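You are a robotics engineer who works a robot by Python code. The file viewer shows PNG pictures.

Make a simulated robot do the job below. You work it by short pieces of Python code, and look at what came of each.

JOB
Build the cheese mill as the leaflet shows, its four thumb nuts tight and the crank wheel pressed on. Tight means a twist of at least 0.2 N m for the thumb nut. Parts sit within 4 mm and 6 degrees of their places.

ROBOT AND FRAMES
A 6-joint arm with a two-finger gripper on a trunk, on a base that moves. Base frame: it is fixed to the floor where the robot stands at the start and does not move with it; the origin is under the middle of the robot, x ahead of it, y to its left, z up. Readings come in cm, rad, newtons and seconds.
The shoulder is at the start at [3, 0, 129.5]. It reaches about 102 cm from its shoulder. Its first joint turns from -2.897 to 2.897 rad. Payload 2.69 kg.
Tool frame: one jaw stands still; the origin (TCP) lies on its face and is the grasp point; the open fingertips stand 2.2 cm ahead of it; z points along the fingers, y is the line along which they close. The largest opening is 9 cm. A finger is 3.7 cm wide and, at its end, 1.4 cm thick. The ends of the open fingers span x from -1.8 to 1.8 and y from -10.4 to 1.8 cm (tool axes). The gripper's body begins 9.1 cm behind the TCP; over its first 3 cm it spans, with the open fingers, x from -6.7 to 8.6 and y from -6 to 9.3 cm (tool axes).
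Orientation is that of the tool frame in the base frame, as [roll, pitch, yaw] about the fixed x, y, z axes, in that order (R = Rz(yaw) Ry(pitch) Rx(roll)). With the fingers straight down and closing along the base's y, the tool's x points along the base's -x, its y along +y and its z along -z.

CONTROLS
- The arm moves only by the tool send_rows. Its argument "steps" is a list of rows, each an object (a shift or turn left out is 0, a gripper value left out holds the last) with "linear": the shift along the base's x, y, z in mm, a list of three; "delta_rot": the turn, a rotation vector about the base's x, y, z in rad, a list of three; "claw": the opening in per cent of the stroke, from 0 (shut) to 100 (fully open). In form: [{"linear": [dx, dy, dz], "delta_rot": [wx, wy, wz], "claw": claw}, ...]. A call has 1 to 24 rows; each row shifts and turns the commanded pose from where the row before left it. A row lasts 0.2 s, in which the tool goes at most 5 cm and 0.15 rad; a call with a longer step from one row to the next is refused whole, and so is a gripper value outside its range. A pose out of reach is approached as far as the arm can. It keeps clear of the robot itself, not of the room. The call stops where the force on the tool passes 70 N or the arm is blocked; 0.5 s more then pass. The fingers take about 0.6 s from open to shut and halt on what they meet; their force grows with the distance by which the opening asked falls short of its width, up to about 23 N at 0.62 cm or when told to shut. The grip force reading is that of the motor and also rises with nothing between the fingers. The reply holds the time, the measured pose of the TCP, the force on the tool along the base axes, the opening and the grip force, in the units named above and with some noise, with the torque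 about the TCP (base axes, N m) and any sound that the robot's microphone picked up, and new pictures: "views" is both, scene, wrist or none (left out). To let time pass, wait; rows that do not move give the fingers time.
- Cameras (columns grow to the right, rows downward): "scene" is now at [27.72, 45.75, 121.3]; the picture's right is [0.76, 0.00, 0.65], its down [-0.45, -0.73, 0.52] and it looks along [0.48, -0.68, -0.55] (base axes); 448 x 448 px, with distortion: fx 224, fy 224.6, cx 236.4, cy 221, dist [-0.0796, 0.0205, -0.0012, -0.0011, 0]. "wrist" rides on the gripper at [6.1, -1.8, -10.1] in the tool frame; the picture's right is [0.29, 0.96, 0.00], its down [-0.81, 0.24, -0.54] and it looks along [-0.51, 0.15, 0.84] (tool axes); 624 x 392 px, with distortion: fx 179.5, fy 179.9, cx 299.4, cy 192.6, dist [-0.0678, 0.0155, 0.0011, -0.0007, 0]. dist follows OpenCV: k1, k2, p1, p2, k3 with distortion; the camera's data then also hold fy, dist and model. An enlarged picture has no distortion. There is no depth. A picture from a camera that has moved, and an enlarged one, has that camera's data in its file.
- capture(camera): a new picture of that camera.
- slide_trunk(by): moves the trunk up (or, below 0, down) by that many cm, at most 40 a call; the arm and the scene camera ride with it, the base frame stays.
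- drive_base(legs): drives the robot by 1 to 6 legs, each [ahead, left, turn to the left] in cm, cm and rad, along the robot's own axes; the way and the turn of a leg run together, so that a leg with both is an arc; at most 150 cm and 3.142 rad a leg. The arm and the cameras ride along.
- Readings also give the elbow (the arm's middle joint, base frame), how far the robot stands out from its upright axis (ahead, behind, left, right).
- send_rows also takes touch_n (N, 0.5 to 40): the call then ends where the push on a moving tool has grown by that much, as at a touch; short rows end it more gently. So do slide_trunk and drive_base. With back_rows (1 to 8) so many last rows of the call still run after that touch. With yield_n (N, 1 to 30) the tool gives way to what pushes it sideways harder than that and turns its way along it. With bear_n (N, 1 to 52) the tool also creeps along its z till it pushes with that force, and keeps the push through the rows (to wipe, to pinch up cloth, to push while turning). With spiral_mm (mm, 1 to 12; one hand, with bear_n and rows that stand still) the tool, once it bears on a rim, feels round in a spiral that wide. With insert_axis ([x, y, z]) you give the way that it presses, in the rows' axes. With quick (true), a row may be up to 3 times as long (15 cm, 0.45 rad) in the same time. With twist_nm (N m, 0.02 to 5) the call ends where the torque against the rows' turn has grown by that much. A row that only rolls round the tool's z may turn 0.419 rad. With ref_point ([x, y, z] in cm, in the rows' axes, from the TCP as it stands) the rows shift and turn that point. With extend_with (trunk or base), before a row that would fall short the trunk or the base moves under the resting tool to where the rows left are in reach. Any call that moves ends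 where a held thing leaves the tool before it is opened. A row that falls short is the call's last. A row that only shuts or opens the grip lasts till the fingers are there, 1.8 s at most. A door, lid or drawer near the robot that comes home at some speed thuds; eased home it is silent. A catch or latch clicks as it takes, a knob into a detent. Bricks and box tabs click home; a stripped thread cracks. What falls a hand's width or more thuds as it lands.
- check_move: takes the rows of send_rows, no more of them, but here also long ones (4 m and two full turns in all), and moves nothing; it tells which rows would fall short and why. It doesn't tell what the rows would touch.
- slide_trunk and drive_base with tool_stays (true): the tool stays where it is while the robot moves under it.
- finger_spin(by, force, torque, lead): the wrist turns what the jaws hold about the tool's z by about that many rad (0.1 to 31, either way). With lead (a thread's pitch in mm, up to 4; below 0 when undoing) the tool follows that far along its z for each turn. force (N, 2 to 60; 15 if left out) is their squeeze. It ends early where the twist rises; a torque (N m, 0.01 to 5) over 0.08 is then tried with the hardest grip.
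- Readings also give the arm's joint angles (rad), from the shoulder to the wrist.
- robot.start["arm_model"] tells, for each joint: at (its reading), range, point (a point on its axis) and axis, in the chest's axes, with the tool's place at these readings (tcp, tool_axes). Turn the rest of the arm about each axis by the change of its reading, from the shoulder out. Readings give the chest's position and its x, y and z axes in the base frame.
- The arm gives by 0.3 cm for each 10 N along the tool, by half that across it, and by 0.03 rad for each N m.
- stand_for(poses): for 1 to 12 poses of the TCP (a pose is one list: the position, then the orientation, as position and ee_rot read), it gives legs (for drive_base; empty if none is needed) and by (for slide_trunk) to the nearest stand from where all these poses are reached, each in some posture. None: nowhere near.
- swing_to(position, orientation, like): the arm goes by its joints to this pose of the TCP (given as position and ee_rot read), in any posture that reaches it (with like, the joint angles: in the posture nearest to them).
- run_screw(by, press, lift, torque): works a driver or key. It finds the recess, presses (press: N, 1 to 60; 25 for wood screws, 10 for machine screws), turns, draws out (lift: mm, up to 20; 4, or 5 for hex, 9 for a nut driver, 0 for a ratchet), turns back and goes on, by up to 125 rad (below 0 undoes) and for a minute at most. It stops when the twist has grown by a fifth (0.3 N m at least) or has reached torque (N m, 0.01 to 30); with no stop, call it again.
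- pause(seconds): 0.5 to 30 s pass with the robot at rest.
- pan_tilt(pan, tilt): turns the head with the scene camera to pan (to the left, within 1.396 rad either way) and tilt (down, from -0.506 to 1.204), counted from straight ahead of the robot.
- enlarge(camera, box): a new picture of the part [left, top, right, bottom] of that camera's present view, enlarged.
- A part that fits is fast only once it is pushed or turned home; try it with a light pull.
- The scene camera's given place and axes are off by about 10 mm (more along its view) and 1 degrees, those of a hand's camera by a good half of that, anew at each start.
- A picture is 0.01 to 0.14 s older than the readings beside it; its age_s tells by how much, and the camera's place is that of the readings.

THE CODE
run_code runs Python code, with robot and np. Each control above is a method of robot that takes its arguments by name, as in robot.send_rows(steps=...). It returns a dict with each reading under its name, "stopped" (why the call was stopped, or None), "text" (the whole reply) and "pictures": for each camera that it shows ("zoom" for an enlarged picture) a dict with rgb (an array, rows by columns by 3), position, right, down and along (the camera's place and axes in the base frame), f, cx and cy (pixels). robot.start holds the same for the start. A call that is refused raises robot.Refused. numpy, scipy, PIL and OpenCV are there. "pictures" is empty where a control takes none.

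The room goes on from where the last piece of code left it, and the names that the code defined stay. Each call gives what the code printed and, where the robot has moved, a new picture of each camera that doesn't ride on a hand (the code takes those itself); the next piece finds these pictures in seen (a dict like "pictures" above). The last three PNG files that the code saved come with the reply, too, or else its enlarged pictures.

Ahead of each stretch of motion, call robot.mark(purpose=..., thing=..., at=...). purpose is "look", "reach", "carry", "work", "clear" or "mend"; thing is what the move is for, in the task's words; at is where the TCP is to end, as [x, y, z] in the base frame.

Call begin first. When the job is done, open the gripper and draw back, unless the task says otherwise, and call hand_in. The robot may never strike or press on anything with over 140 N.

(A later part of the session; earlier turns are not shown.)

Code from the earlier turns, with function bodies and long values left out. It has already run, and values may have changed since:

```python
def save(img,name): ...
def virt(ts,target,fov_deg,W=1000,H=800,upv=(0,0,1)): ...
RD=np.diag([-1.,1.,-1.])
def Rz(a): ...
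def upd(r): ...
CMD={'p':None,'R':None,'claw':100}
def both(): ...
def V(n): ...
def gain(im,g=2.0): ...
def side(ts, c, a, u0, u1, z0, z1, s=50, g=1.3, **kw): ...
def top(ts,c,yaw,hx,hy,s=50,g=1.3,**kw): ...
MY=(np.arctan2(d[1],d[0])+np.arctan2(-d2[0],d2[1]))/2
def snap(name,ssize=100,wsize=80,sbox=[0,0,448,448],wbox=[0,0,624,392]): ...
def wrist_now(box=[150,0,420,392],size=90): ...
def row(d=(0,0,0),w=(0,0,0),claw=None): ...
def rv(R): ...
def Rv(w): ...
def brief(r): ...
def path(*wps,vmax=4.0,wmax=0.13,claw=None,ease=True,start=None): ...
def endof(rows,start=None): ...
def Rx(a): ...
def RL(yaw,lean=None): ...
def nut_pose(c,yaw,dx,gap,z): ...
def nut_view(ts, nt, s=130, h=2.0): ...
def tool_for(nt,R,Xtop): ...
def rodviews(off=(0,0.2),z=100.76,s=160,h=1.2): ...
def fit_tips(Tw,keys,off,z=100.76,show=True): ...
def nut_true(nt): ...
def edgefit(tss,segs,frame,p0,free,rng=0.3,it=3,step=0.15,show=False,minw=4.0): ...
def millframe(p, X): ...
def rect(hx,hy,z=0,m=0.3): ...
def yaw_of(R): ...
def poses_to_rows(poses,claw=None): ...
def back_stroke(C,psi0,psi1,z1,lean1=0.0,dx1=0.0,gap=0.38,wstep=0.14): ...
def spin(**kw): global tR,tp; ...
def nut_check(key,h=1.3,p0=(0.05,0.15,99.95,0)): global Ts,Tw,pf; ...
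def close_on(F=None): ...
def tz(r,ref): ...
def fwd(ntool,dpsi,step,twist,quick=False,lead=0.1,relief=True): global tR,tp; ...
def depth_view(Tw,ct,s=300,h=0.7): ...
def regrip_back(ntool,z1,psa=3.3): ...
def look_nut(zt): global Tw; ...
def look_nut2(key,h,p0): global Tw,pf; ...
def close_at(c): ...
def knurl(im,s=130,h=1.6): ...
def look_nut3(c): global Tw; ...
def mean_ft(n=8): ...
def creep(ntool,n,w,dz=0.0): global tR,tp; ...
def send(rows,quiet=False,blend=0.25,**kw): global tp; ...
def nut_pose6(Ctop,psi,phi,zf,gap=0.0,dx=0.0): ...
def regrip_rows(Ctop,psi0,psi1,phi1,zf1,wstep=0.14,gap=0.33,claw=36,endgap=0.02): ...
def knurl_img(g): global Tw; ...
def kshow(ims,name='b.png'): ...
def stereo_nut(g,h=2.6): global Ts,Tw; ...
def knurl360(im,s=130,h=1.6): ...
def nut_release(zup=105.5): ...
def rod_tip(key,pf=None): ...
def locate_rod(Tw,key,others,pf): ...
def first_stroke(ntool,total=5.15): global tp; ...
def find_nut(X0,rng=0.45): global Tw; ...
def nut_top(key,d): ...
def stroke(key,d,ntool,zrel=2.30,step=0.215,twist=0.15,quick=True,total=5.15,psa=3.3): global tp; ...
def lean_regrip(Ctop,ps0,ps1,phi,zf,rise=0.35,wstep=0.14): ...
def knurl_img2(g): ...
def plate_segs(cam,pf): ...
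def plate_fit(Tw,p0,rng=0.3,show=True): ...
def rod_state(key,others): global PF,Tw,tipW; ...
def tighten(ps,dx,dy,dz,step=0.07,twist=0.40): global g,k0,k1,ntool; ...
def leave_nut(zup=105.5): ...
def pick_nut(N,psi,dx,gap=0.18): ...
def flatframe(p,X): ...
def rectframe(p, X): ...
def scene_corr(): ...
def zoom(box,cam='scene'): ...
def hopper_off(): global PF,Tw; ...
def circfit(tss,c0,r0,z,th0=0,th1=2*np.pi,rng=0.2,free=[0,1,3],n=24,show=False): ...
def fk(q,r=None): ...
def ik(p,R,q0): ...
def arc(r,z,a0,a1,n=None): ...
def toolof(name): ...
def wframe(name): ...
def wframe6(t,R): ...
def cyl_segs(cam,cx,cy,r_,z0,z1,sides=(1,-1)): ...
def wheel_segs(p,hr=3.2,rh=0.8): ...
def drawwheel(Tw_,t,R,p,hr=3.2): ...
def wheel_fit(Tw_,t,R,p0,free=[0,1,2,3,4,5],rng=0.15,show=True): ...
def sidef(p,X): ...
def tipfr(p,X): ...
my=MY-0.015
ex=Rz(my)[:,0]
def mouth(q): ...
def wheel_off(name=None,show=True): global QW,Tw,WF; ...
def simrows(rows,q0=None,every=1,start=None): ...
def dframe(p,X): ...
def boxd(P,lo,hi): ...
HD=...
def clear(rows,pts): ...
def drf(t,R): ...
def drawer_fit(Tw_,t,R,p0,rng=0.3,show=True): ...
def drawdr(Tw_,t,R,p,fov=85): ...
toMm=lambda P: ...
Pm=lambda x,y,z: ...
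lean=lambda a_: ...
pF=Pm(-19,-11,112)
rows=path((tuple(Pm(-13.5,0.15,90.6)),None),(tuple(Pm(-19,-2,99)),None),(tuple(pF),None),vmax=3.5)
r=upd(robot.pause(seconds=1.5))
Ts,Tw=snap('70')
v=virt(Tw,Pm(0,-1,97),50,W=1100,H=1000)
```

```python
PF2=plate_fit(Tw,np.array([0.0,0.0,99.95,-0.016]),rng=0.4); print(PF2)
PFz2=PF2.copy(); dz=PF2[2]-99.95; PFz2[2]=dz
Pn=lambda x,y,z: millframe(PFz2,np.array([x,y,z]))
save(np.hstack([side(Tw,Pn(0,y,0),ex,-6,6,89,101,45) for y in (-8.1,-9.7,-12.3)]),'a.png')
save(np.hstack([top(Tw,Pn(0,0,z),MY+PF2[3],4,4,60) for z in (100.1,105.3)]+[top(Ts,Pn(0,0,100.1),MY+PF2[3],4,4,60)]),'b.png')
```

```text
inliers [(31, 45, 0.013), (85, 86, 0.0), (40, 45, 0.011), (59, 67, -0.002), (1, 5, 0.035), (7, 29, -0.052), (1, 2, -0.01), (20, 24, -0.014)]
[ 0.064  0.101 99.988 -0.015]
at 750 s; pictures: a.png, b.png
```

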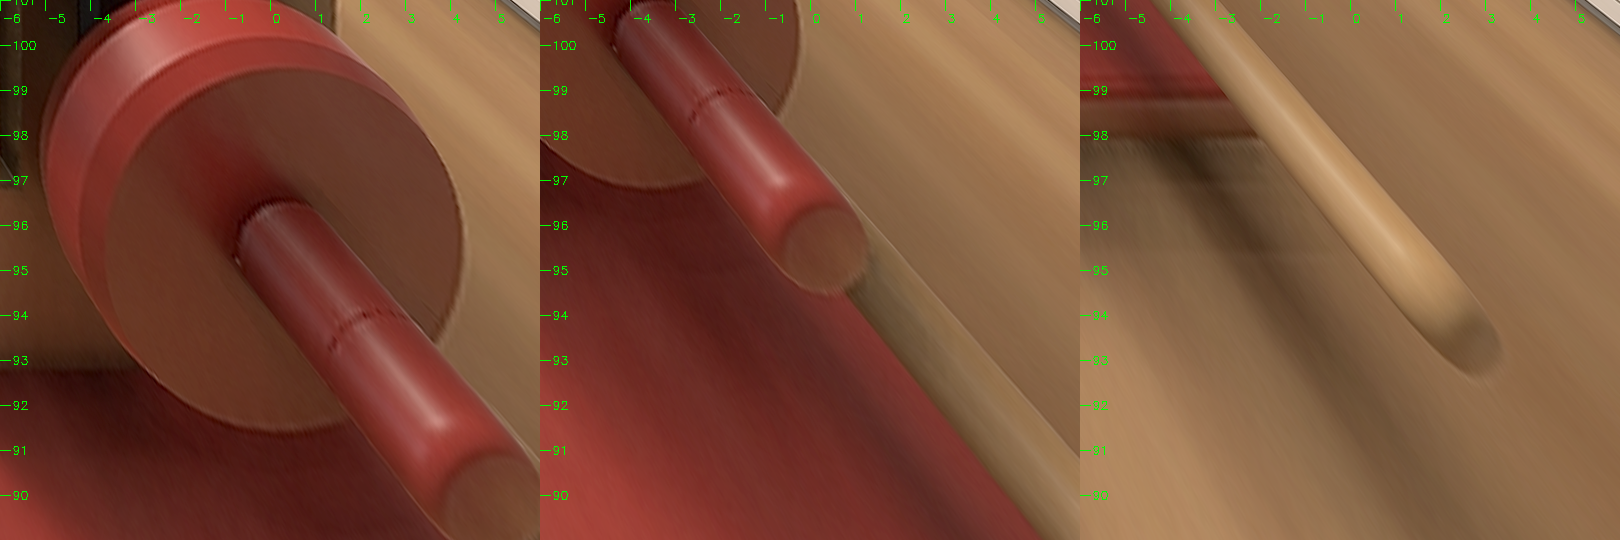

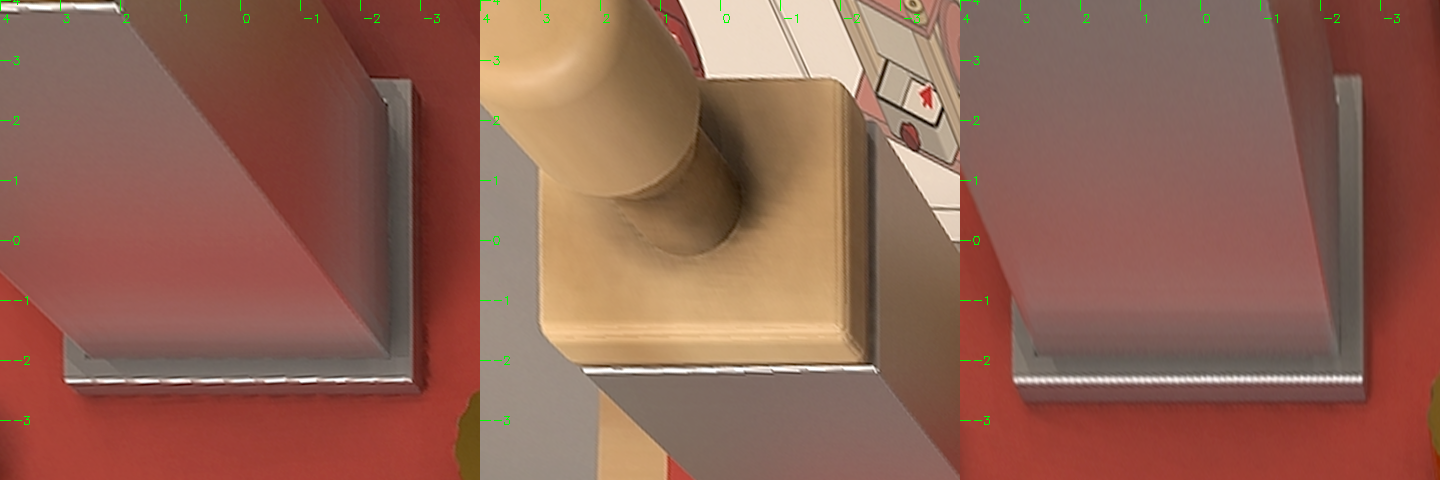

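```python
RK=Rz(my)@Rx(0.38)@Rz(np.pi/2)@RD
pK=Pn(-0.7,-12.3,92.7)
rows=path((tuple(Pn(-7,-16,105.5)),Rv(0.6*rv(RK@CMD['R'].T))@CMD['R']),(tuple(pK-6.5*RK[:,2]),RK),(tuple(pK),None),vmax=3.0,wmax=0.1)
for w_ in rows: w_['claw']=47.0
BOX=[([-4.2,-8.2,91.4],[4.2,-6.9,99.9]),([-1.1,-9.8,94.5],[1.1,-8,96.8]),([1.4,-12.4,92.6],[3.1,-8,94.3]),([-5.6,-6.9,86],[5.6,6.9,101.3]),([-2.6,-3,100],[2.6,3,108.5]),([-7.5,-10,86],[7.5,10,87.7])]
FG=np.array([[x,y,z] for x in (-2,0,2) for y in (1.5,0,-4.3,-6.8) for z in np.linspace(2.2,-8,12)])
clear(rows+[row(-1.4*ex),row(-1.4*ex)],[HD,FG])
print(robot.check_move(steps=rows)['text'])
```

```text
0 [ 32.9  10.1 111.4] [-1.02 -0.05  0.    2.51 -0.56  0.53 -0.13] [(114.5, 18.7), (108.8, 10.9)]
1 [ 35.3   9.3 110.2] [-0.89 -0.01  0.    2.51 -0.45  0.43 -0.34] [(113.9, 16.4), (107.5, 9.5)]
2 [ 37.7   8.5 108.9] [-0.77  0.03  0.    2.49 -0.26  0.35 -0.62] [(113.3, 14.3), (106.2, 8.6)]
3 [ 40.    7.8 107.7] [-0.65  0.09  0.    2.47 -0.    0.31 -0.97] [(112.6, 12.8), (105.0, 7.5)]
4 [ 42.4   7.  106.5] [-0.55  0.16  0.    2.43  0.27  0.32 -1.32] [(111.9, 11.9), (103.7, 7.2)]
5 [ 44.7   6.5 105.1] [-0.47  0.23  0.    2.38  0.49  0.35 -1.6 ] [(110.6, 11.3), (102.3, 6.5)]
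6 [ 46.5   6.9 103.1] [-0.42  0.32  0.    2.32  0.66  0.38 -1.8 ] [(108.5, 10.1), (100.3, 4.9)]
7 [ 48.4   7.4 101.1] [-0.38  0.42  0.    2.25  0.77  0.43 -1.95] [(106.5, 8.8), (98.3, 4.1)]
8 [50.2  7.9 99.1] [-0.34  0.51  0.    2.18  0.84  0.48 -2.04] [(104.4, 7.7), (96.3, 2.3)]
9 [50.5  8.8 96.6] [-0.36  0.57  0.    2.16  0.92  0.46 -2.12] [(101.9, 5.5), (93.8, 0.9)]
10 [50.4  9.9 94. ] [-0.38  0.64  0.    2.15  1.02  0.42 -2.2 ] [(99.3, 2.7), (91.2, 0.7)]
11 [50.4 10.4 92.7] [-0.39  0.67  0.    2.14  1.08  0.41 -2.25] [(98.0, 1.4), (90.0, 0.7)]
12 [49.  10.3 92.7] [-0.4   0.66  0.    2.18  1.14  0.39 -2.3 ] [(98.0, 1.5), (90.0, 0.0)]
13 [47.6 10.2 92.7] [-0.41  0.64  0.    2.22  1.2   0.38 -2.36] [(98.0, 2.2), (90.0, 0.4)]
every row is in reach
at 750 s; pictures: scene
```

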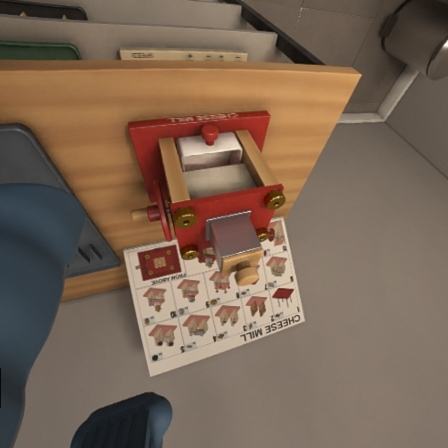

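```python
RK=Rz(my)@Rx(0.5)@Rz(np.pi/2)@RD
pK=Pn(-0.7,-12.3,92.8)
rows=path((tuple(Pn(-7,-17,105)),Rv(0.6*rv(RK@CMD['R'].T))@CMD['R']),(tuple(pK-6.5*RK[:,2]),RK),(tuple(pK),None),vmax=2.6,wmax=0.1)
for w_ in rows: w_['claw']=47.0
clear(rows[-5:] if False else rows,[HD,FG])
robot.mark(purpose='reach',thing='crank wheel',at=[float(x) for x in pK])
r=send(rows,blend=0.5)
Ts,Tw=snap('71')
both()
save(np.hstack([side(Tw,Pn(0,y,0),ex,-6,6,89,101,45) for y in (-8.1,-9.7,-12.3)]),'a.png')
```

```text
0 [ 32.8  10.1 111.4] [-1.02 -0.05  0.    2.51 -0.57  0.52 -0.13] [(114.5, 18.9), (108.8, 11.0)]
1 [ 34.9   9.2 110.2] [-0.9  -0.03  0.    2.52 -0.46  0.42 -0.32] [(113.9, 16.8), (107.5, 9.8)]
2 [ 37.1   8.3 109.1] [-0.77  0.01  0.    2.52 -0.26  0.33 -0.61] [(113.3, 15.1), (106.3, 9.0)]
3 [ 39.2   7.5 107.9] [-0.65  0.06  0.    2.51  0.05  0.28 -1.01] [(112.6, 13.7), (105.1, 8.0)]
4 [ 41.3   6.6 106.7] [-0.54  0.12  0.    2.48  0.4   0.27 -1.45] [(111.6, 12.9), (103.9, 7.7)]
5 [ 43.4   5.7 105.5] [-0.44  0.19  0.    2.44  0.67  0.32 -1.8 ] [(110.3, 12.8), (102.6, 7.5)]
6 [ 45.3   5.7 104. ] [-0.38  0.27  0.    2.39  0.85  0.37 -2.03] [(108.5, 12.2), (101.1, 6.4)]
7 [ 47.1   6.2 102.2] [-0.33  0.36  0.    2.33  0.97  0.43 -2.18] [(106.5, 11.2), (99.2, 5.3)]
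8 [ 48.8   6.7 100.3] [-0.3   0.45  0.    2.27  1.04  0.49 -2.28] [(104.4, 10.1), (97.4, 4.0)]
9 [50.5  7.3 98.5] [-0.27  0.54  0.    2.19  1.08  0.56 -2.33] [(102.4, 8.9), (95.6, 2.7)]
10 [50.5  8.5 96.2] [-0.29  0.6   0.    2.18  1.16  0.53 -2.4 ] [(100.1, 6.3), (93.3, 0.9)]
11 [50.4  9.8 94. ] [-0.32  0.66  0.    2.17  1.25  0.51 -2.48] [(97.8, 3.9), (91.1, 0.7)]
12 [50.4 10.4 92.8] [-0.33  0.69  0.    2.16  1.3   0.5  -2.52] [(96.7, 2.7), (89.9, 0.7)]
t 752.6 F [0.4, -0.7, 0.8] T [0.01, -0.01, -0.02] w 4.25 gf 0.0 q [-0.328, 0.675, 0.0, 2.169, 1.285, 0.496, -2.505]
   tool [50.385 10.18  92.951] rv [ 0.404 -0.377  1.585] err [ 0.006 -0.1    0.056] [-0.002  0.002 -0.001]
at 753 s; pictures: scene, both.png, a.png
```

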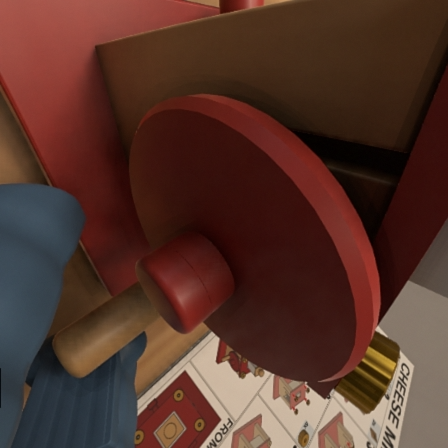

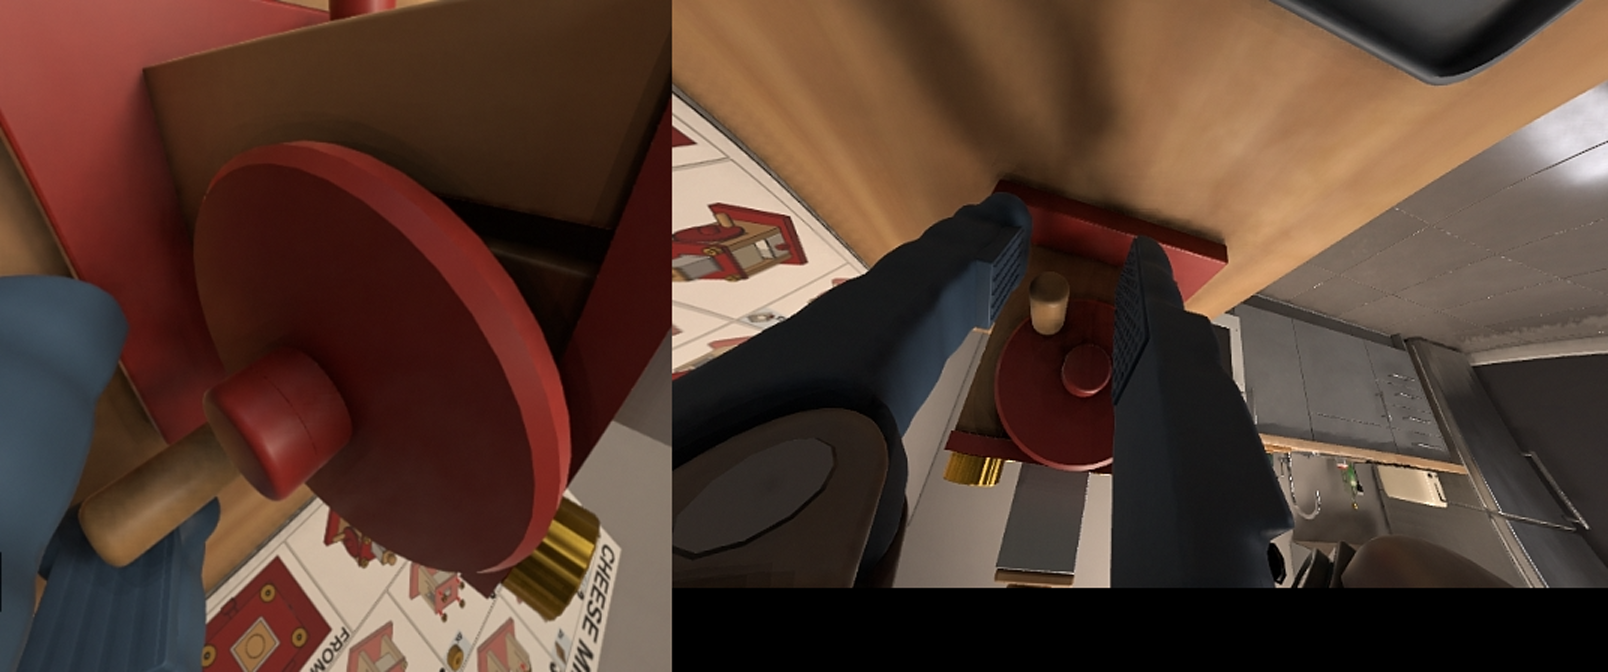

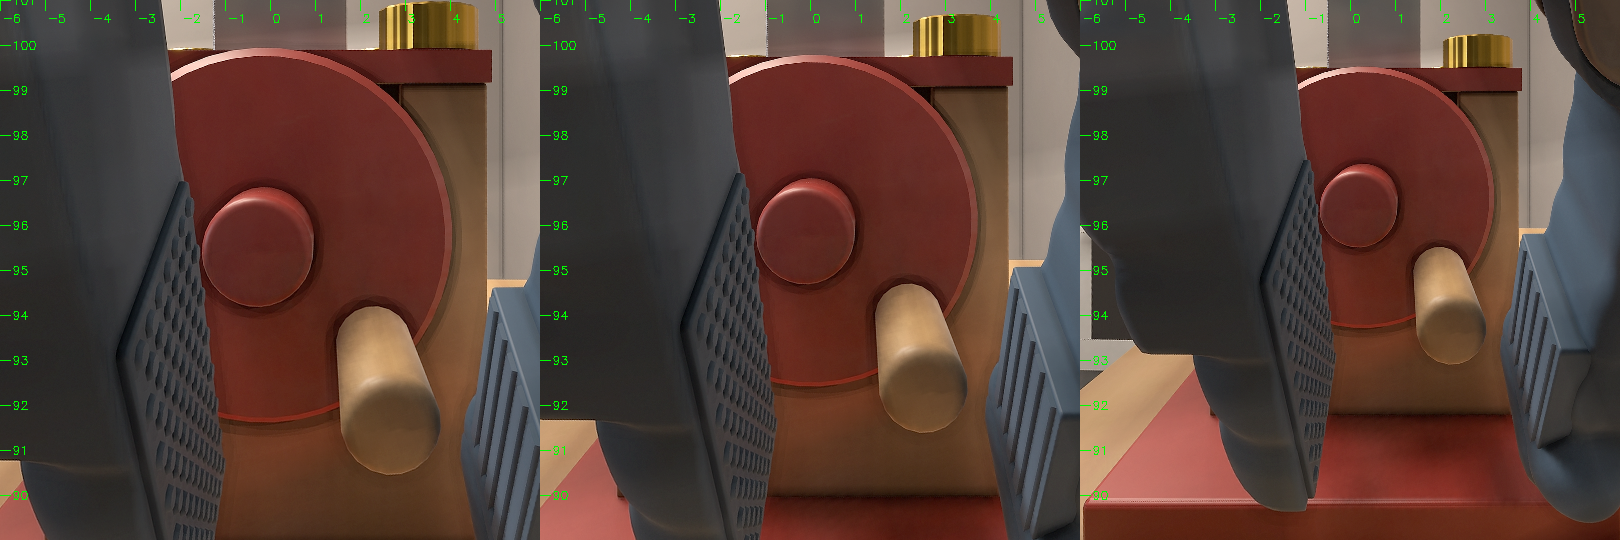

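```python
robot.mark(purpose='work',thing='crank wheel',at=[float(x) for x in CMD['p']-2.95*ex])
rows=[row(-0.5*ex+[0,0,-0.08])]*4+[row(-0.4*ex),row(-0.3*ex),row(-0.15*ex),row(-0.1*ex)]
r=send(rows,touch_n=3,blend=0)
Ts,Tw=snap('72')
save(np.hstack([side(Tw,Pn(0,y,0),ex,-6,6,89,101,45) for y in (-8.1,-9.7,-12.3)]),'a.png')
```

```text
t 754.3 F [1.3, -0.4, -0.4] T [-0.01, -0.02, -0.01] w 4.25 gf 0.0 q [-0.349, 0.656, 0.0, 2.255, 1.429, 0.476, -2.644]
   tool [47.488 10.052 92.547] rv [ 0.404 -0.378  1.581] err [ 0.056 -0.073 -0.027] [-0.002  0.002 -0.004]
at 754 s; pictures: scene, a.png
```

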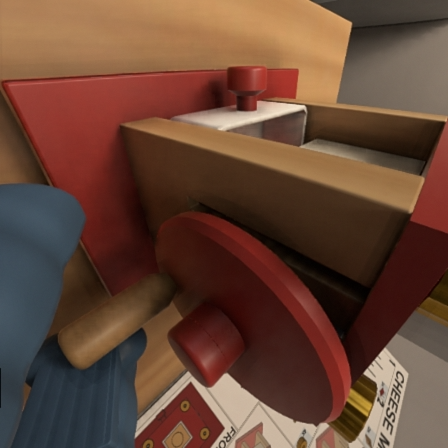

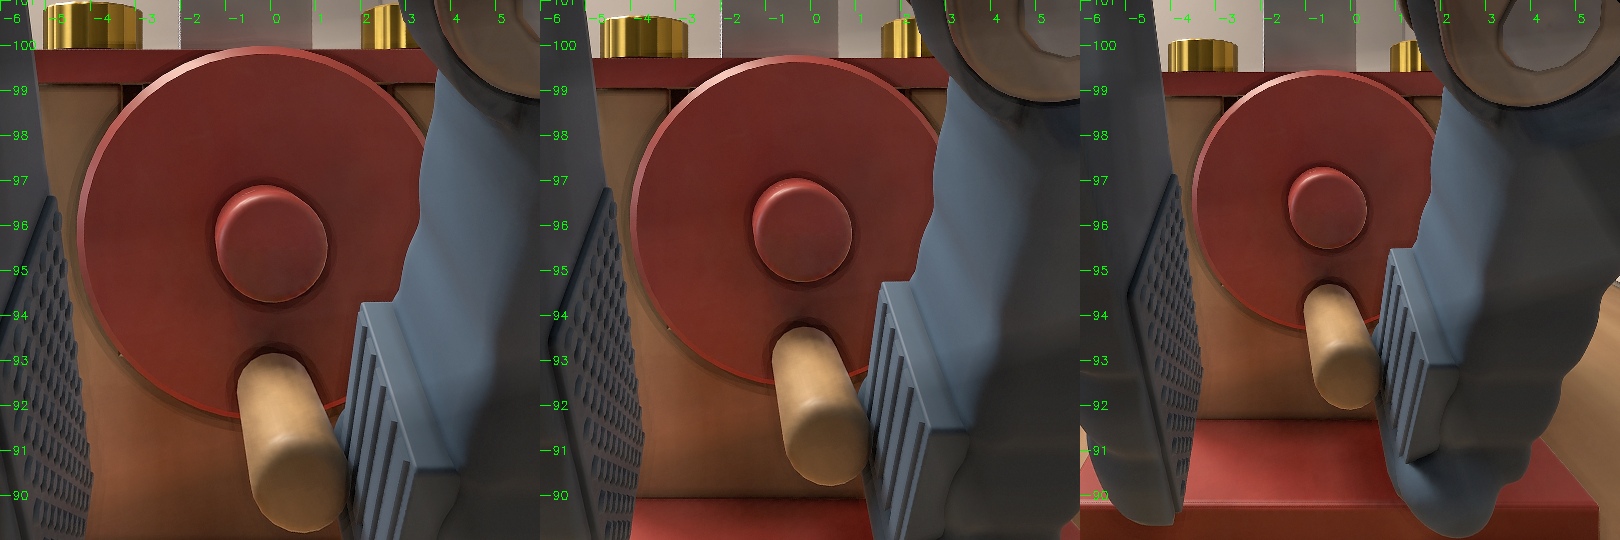

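```python
r=send([row(-0.1*ex),row(-0.1*ex)],blend=0)
p1=CMD['p']+0.7*ex-1.0*RK[:,2]; p2=CMD['p']+1.0*ex-7.5*RK[:,2]; p3=Pn(-4,-22,106)
robot.mark(purpose='clear',thing='crank wheel',at=[float(x) for x in p3])
rows=[row(0.5*ex)]
rows+=path((tuple(p1),None),(tuple(p2),None),(tuple(p3),None),vmax=2.5,start=endof(rows))
for i,w_ in enumerate(rows): w_['claw']=47.0 if i<5 else 100.0
r=send(rows,blend=0.5)
Ts,Tw=snap('73')
both()
v=virt(Tw,Pm(0,-4,97),55,W=1000,H=900); v2=virt(Ts,Pm(0,-4,97),60,W=1000,H=900)
save(np.hstack([gain(v['rgb'],1.3),gain(v2['rgb'],1.3)]),'a.png')
```

```text
t 755.3 F [-0.4, -0.6, 0.2] T [0.01, 0.0, -0.01] w 4.25 gf 0.0 q [-0.351, 0.656, 0.0, 2.26, 1.44, 0.475, -2.656]
   tool [47.21  10.042 92.426] rv [ 0.406 -0.379  1.586] err [-0.023 -0.072 -0.149] [0.    0.002 0.001]
t 757.8 F [-0.5, 0.2, 0.2] T [-0.02, 0.0, 0.0] w 8.95 gf 0.1 q [-0.11, 0.293, 0.0, 2.311, 0.845, 0.689, -2.215]
   tool [ 47.487   0.501 105.895] rv [ 0.403 -0.383  1.58 ] err [-0.05  -0.009 -0.071] [ 0.    -0.001 -0.003]
at 758 s; pictures: scene, both.png, a.png
```

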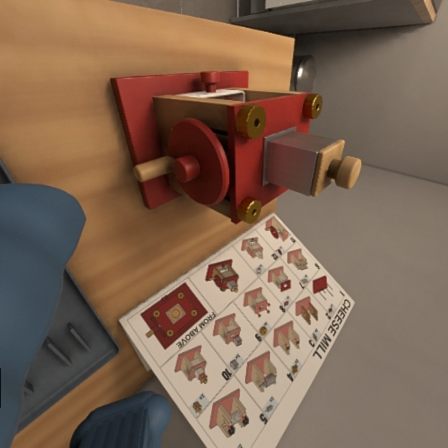

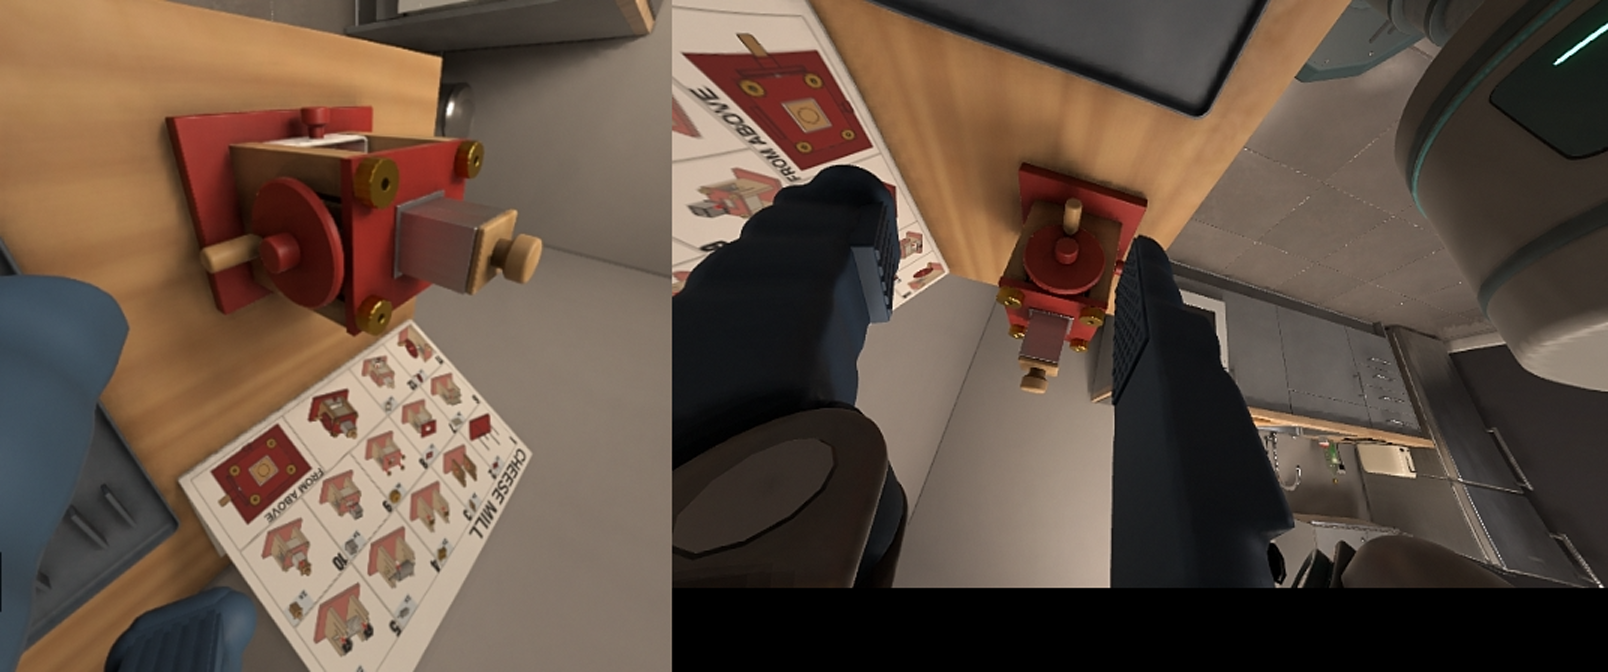

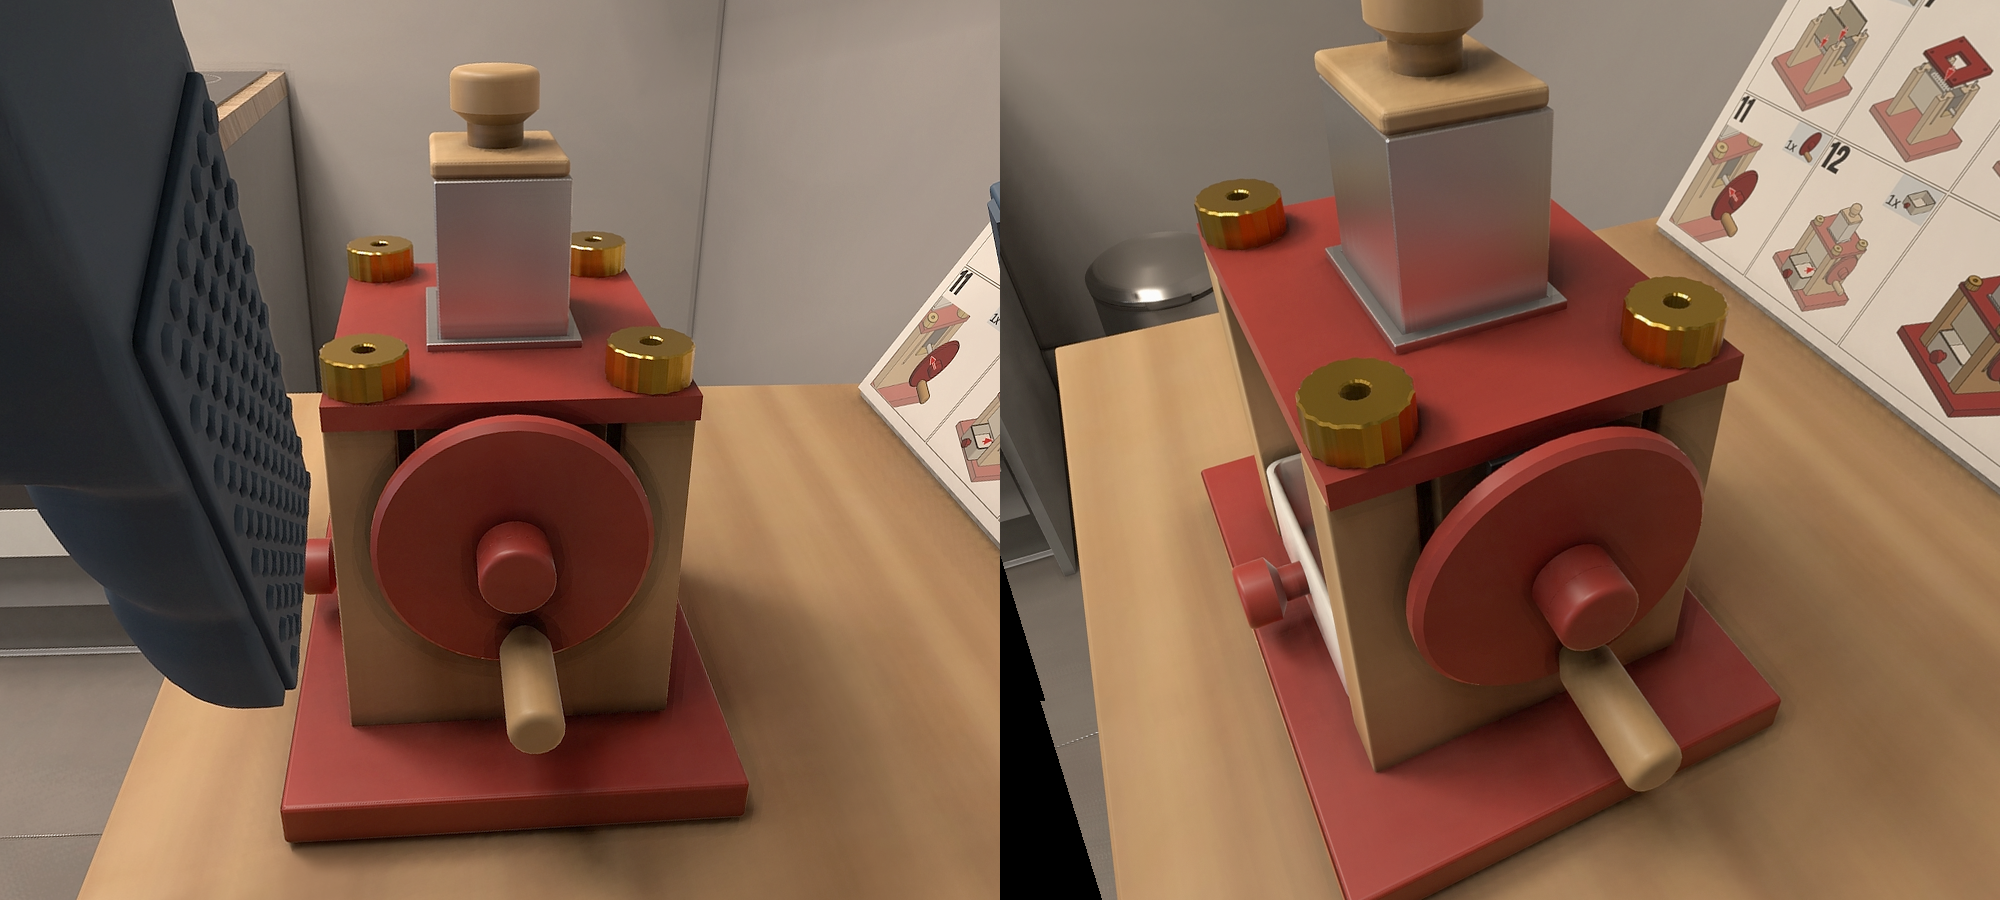

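```python
def facefr(p,X): return millframe(PFz2,np.stack([X[...,0]+p[0],X[...,2]+p[1],X[...,1]+p[2]],-1))
def ang(T_):
    d=edgefit([T_],arc(4.0,0,-0.6,3.7),facefr,[-0.1,-8.1,95.75],[0,1,2],rng=0.12,minw=1)
    cam=(T_[0]['position']-Pn(0,0,0))@Rz(MY+PF2[3]); h=np.array([d[0]+0.25,d[1],d[2]-3.2])
    for k in range(2):
        segs=cyl_segs(np.array([cam[0]-h[0],cam[2]-h[2]]),0,0,0.8,-1.2,-3.7)
        h=edgefit([T_],segs,facefr,h,[0],rng=0.3 if k==0 else 0.12,show=True)
    print('disc',d,'handle',h,'deg',np.degrees(np.arcsin((h[0]-d[0])/3.2)))
ang(Tw); ang(V('w72'))
save(np.hstack([side(Tw,Pn(0,y,0),ex,-6,6,89,101,60) for y in (-8.1,-12.3)]),'a.png')
```

```text
inliers [(16, 16, 0.001), (16, 16, 0.001)]
inliers [(16, 16, -0.0), (16, 16, -0.0)]
disc [-0.117 -8.257 95.708] handle [ 0.208 -8.257 92.508] deg 5.826189451492242
inliers [(16, 16, -0.0), (13, 16, -0.0)]
inliers [(16, 16, 0.001), (11, 16, 0.001)]
disc [-0.138 -8.165 95.771] handle [-0.005 -8.165 92.571] deg 2.387578291687103
at 758 s; pictures: a.png
```

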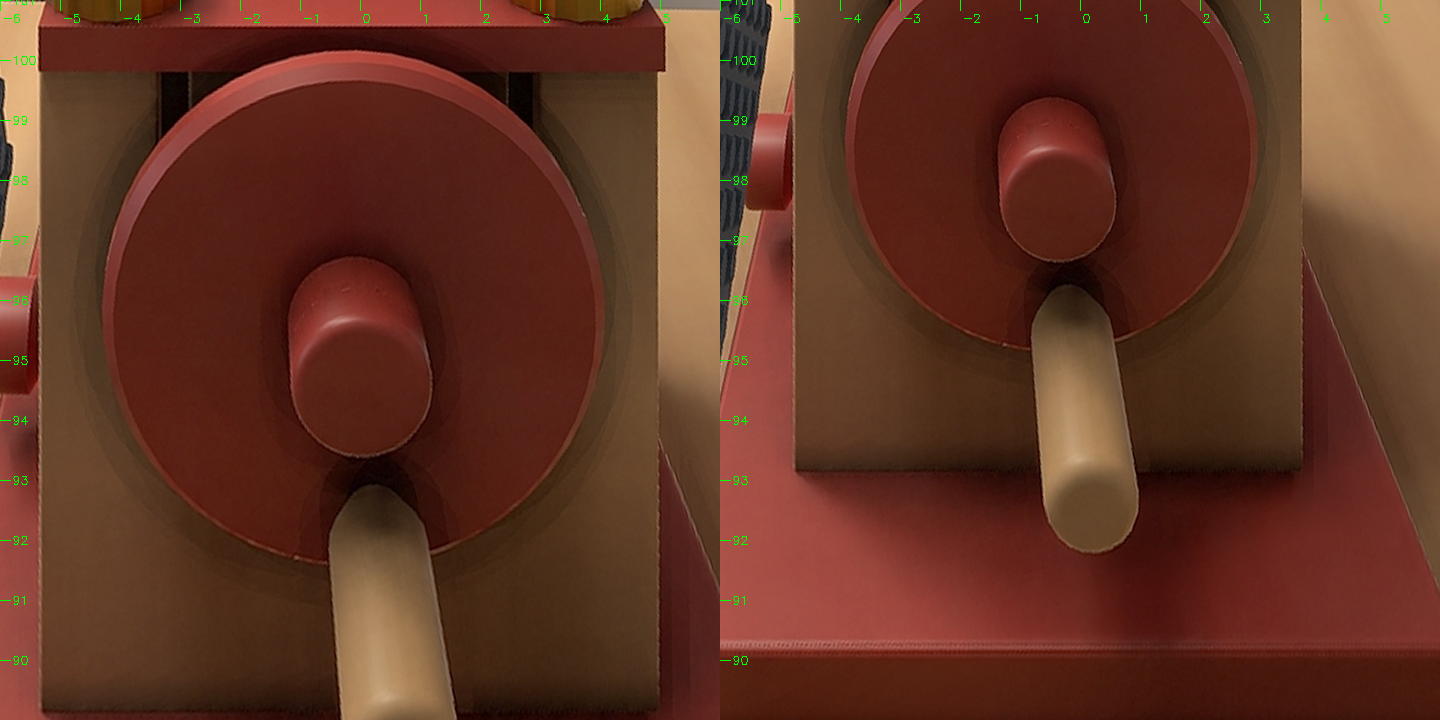

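```python
for s_ in (0.7,1.1,4.0):
    r=upd(robot.pause(seconds=s_)); Tw=wrist_now([210,100,330,270],80); ang(Tw)
both()
```

```text
inliers [(16, 16, -0.0), (16, 16, -0.0)]
inliers [(16, 16, -0.001), (16, 16, -0.001)]
disc [-0.097 -8.26  95.704] handle [ 0.224 -8.26  92.504] deg 5.761810796085071
inliers [(16, 16, -0.0), (16, 16, -0.0)]
inliers [(16, 16, 0.0), (16, 16, 0.0)]
disc [-0.097 -8.26  95.705] handle [ 0.224 -8.26  92.505] deg 5.755509361351917
inliers [(16, 16, -0.0), (16, 16, -0.0)]
inliers [(16, 16, -0.0), (16, 16, -0.0)]
disc [-0.099 -8.262 95.705] handle [ 0.224 -8.262 92.505] deg 5.784317829050495
at 764 s; pictures: scene, both.png
```

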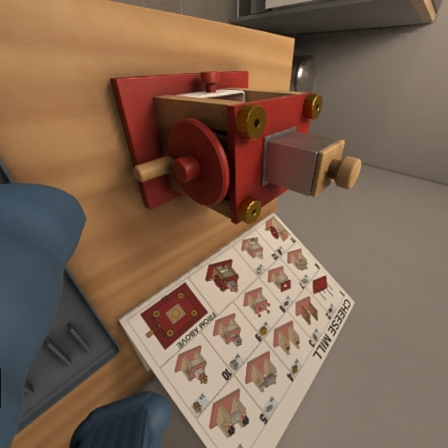

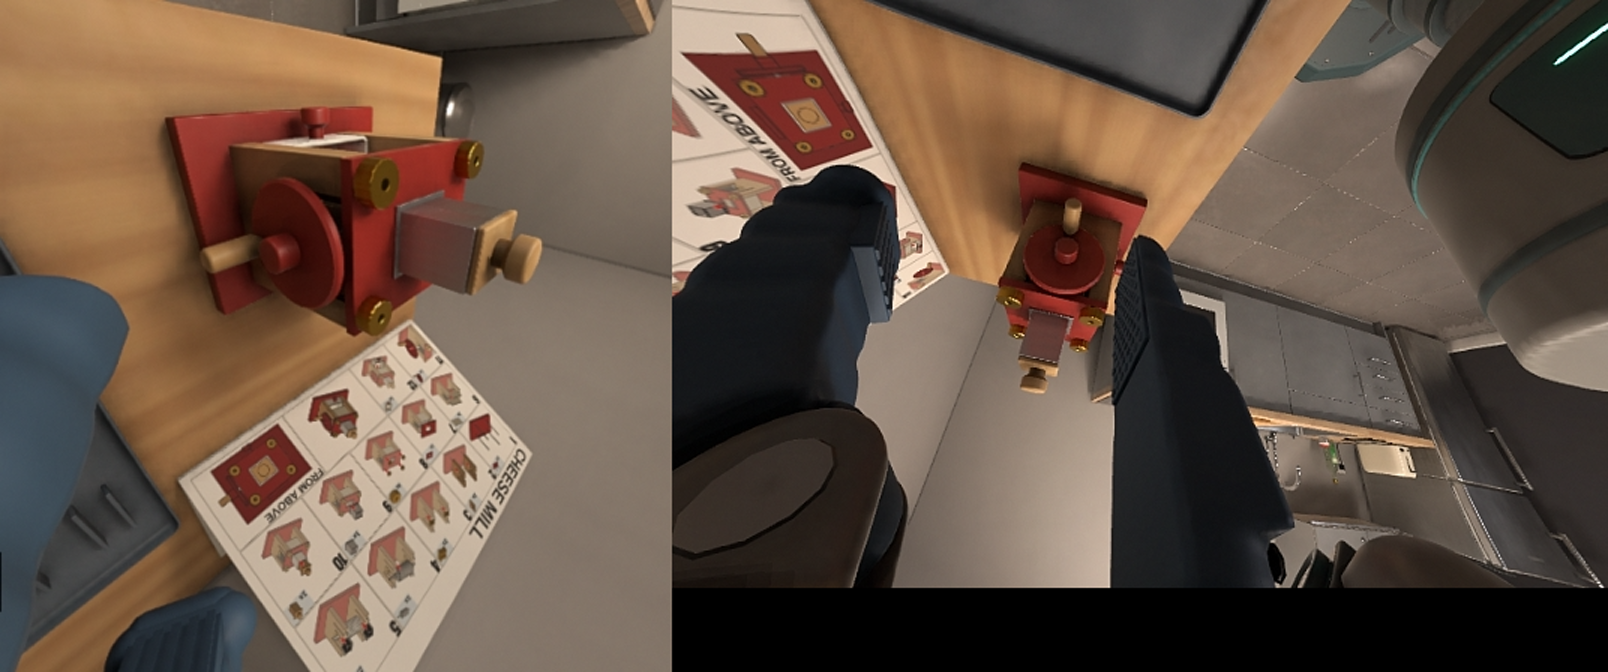

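Request:
hand_in()

```text
Handed in.
```

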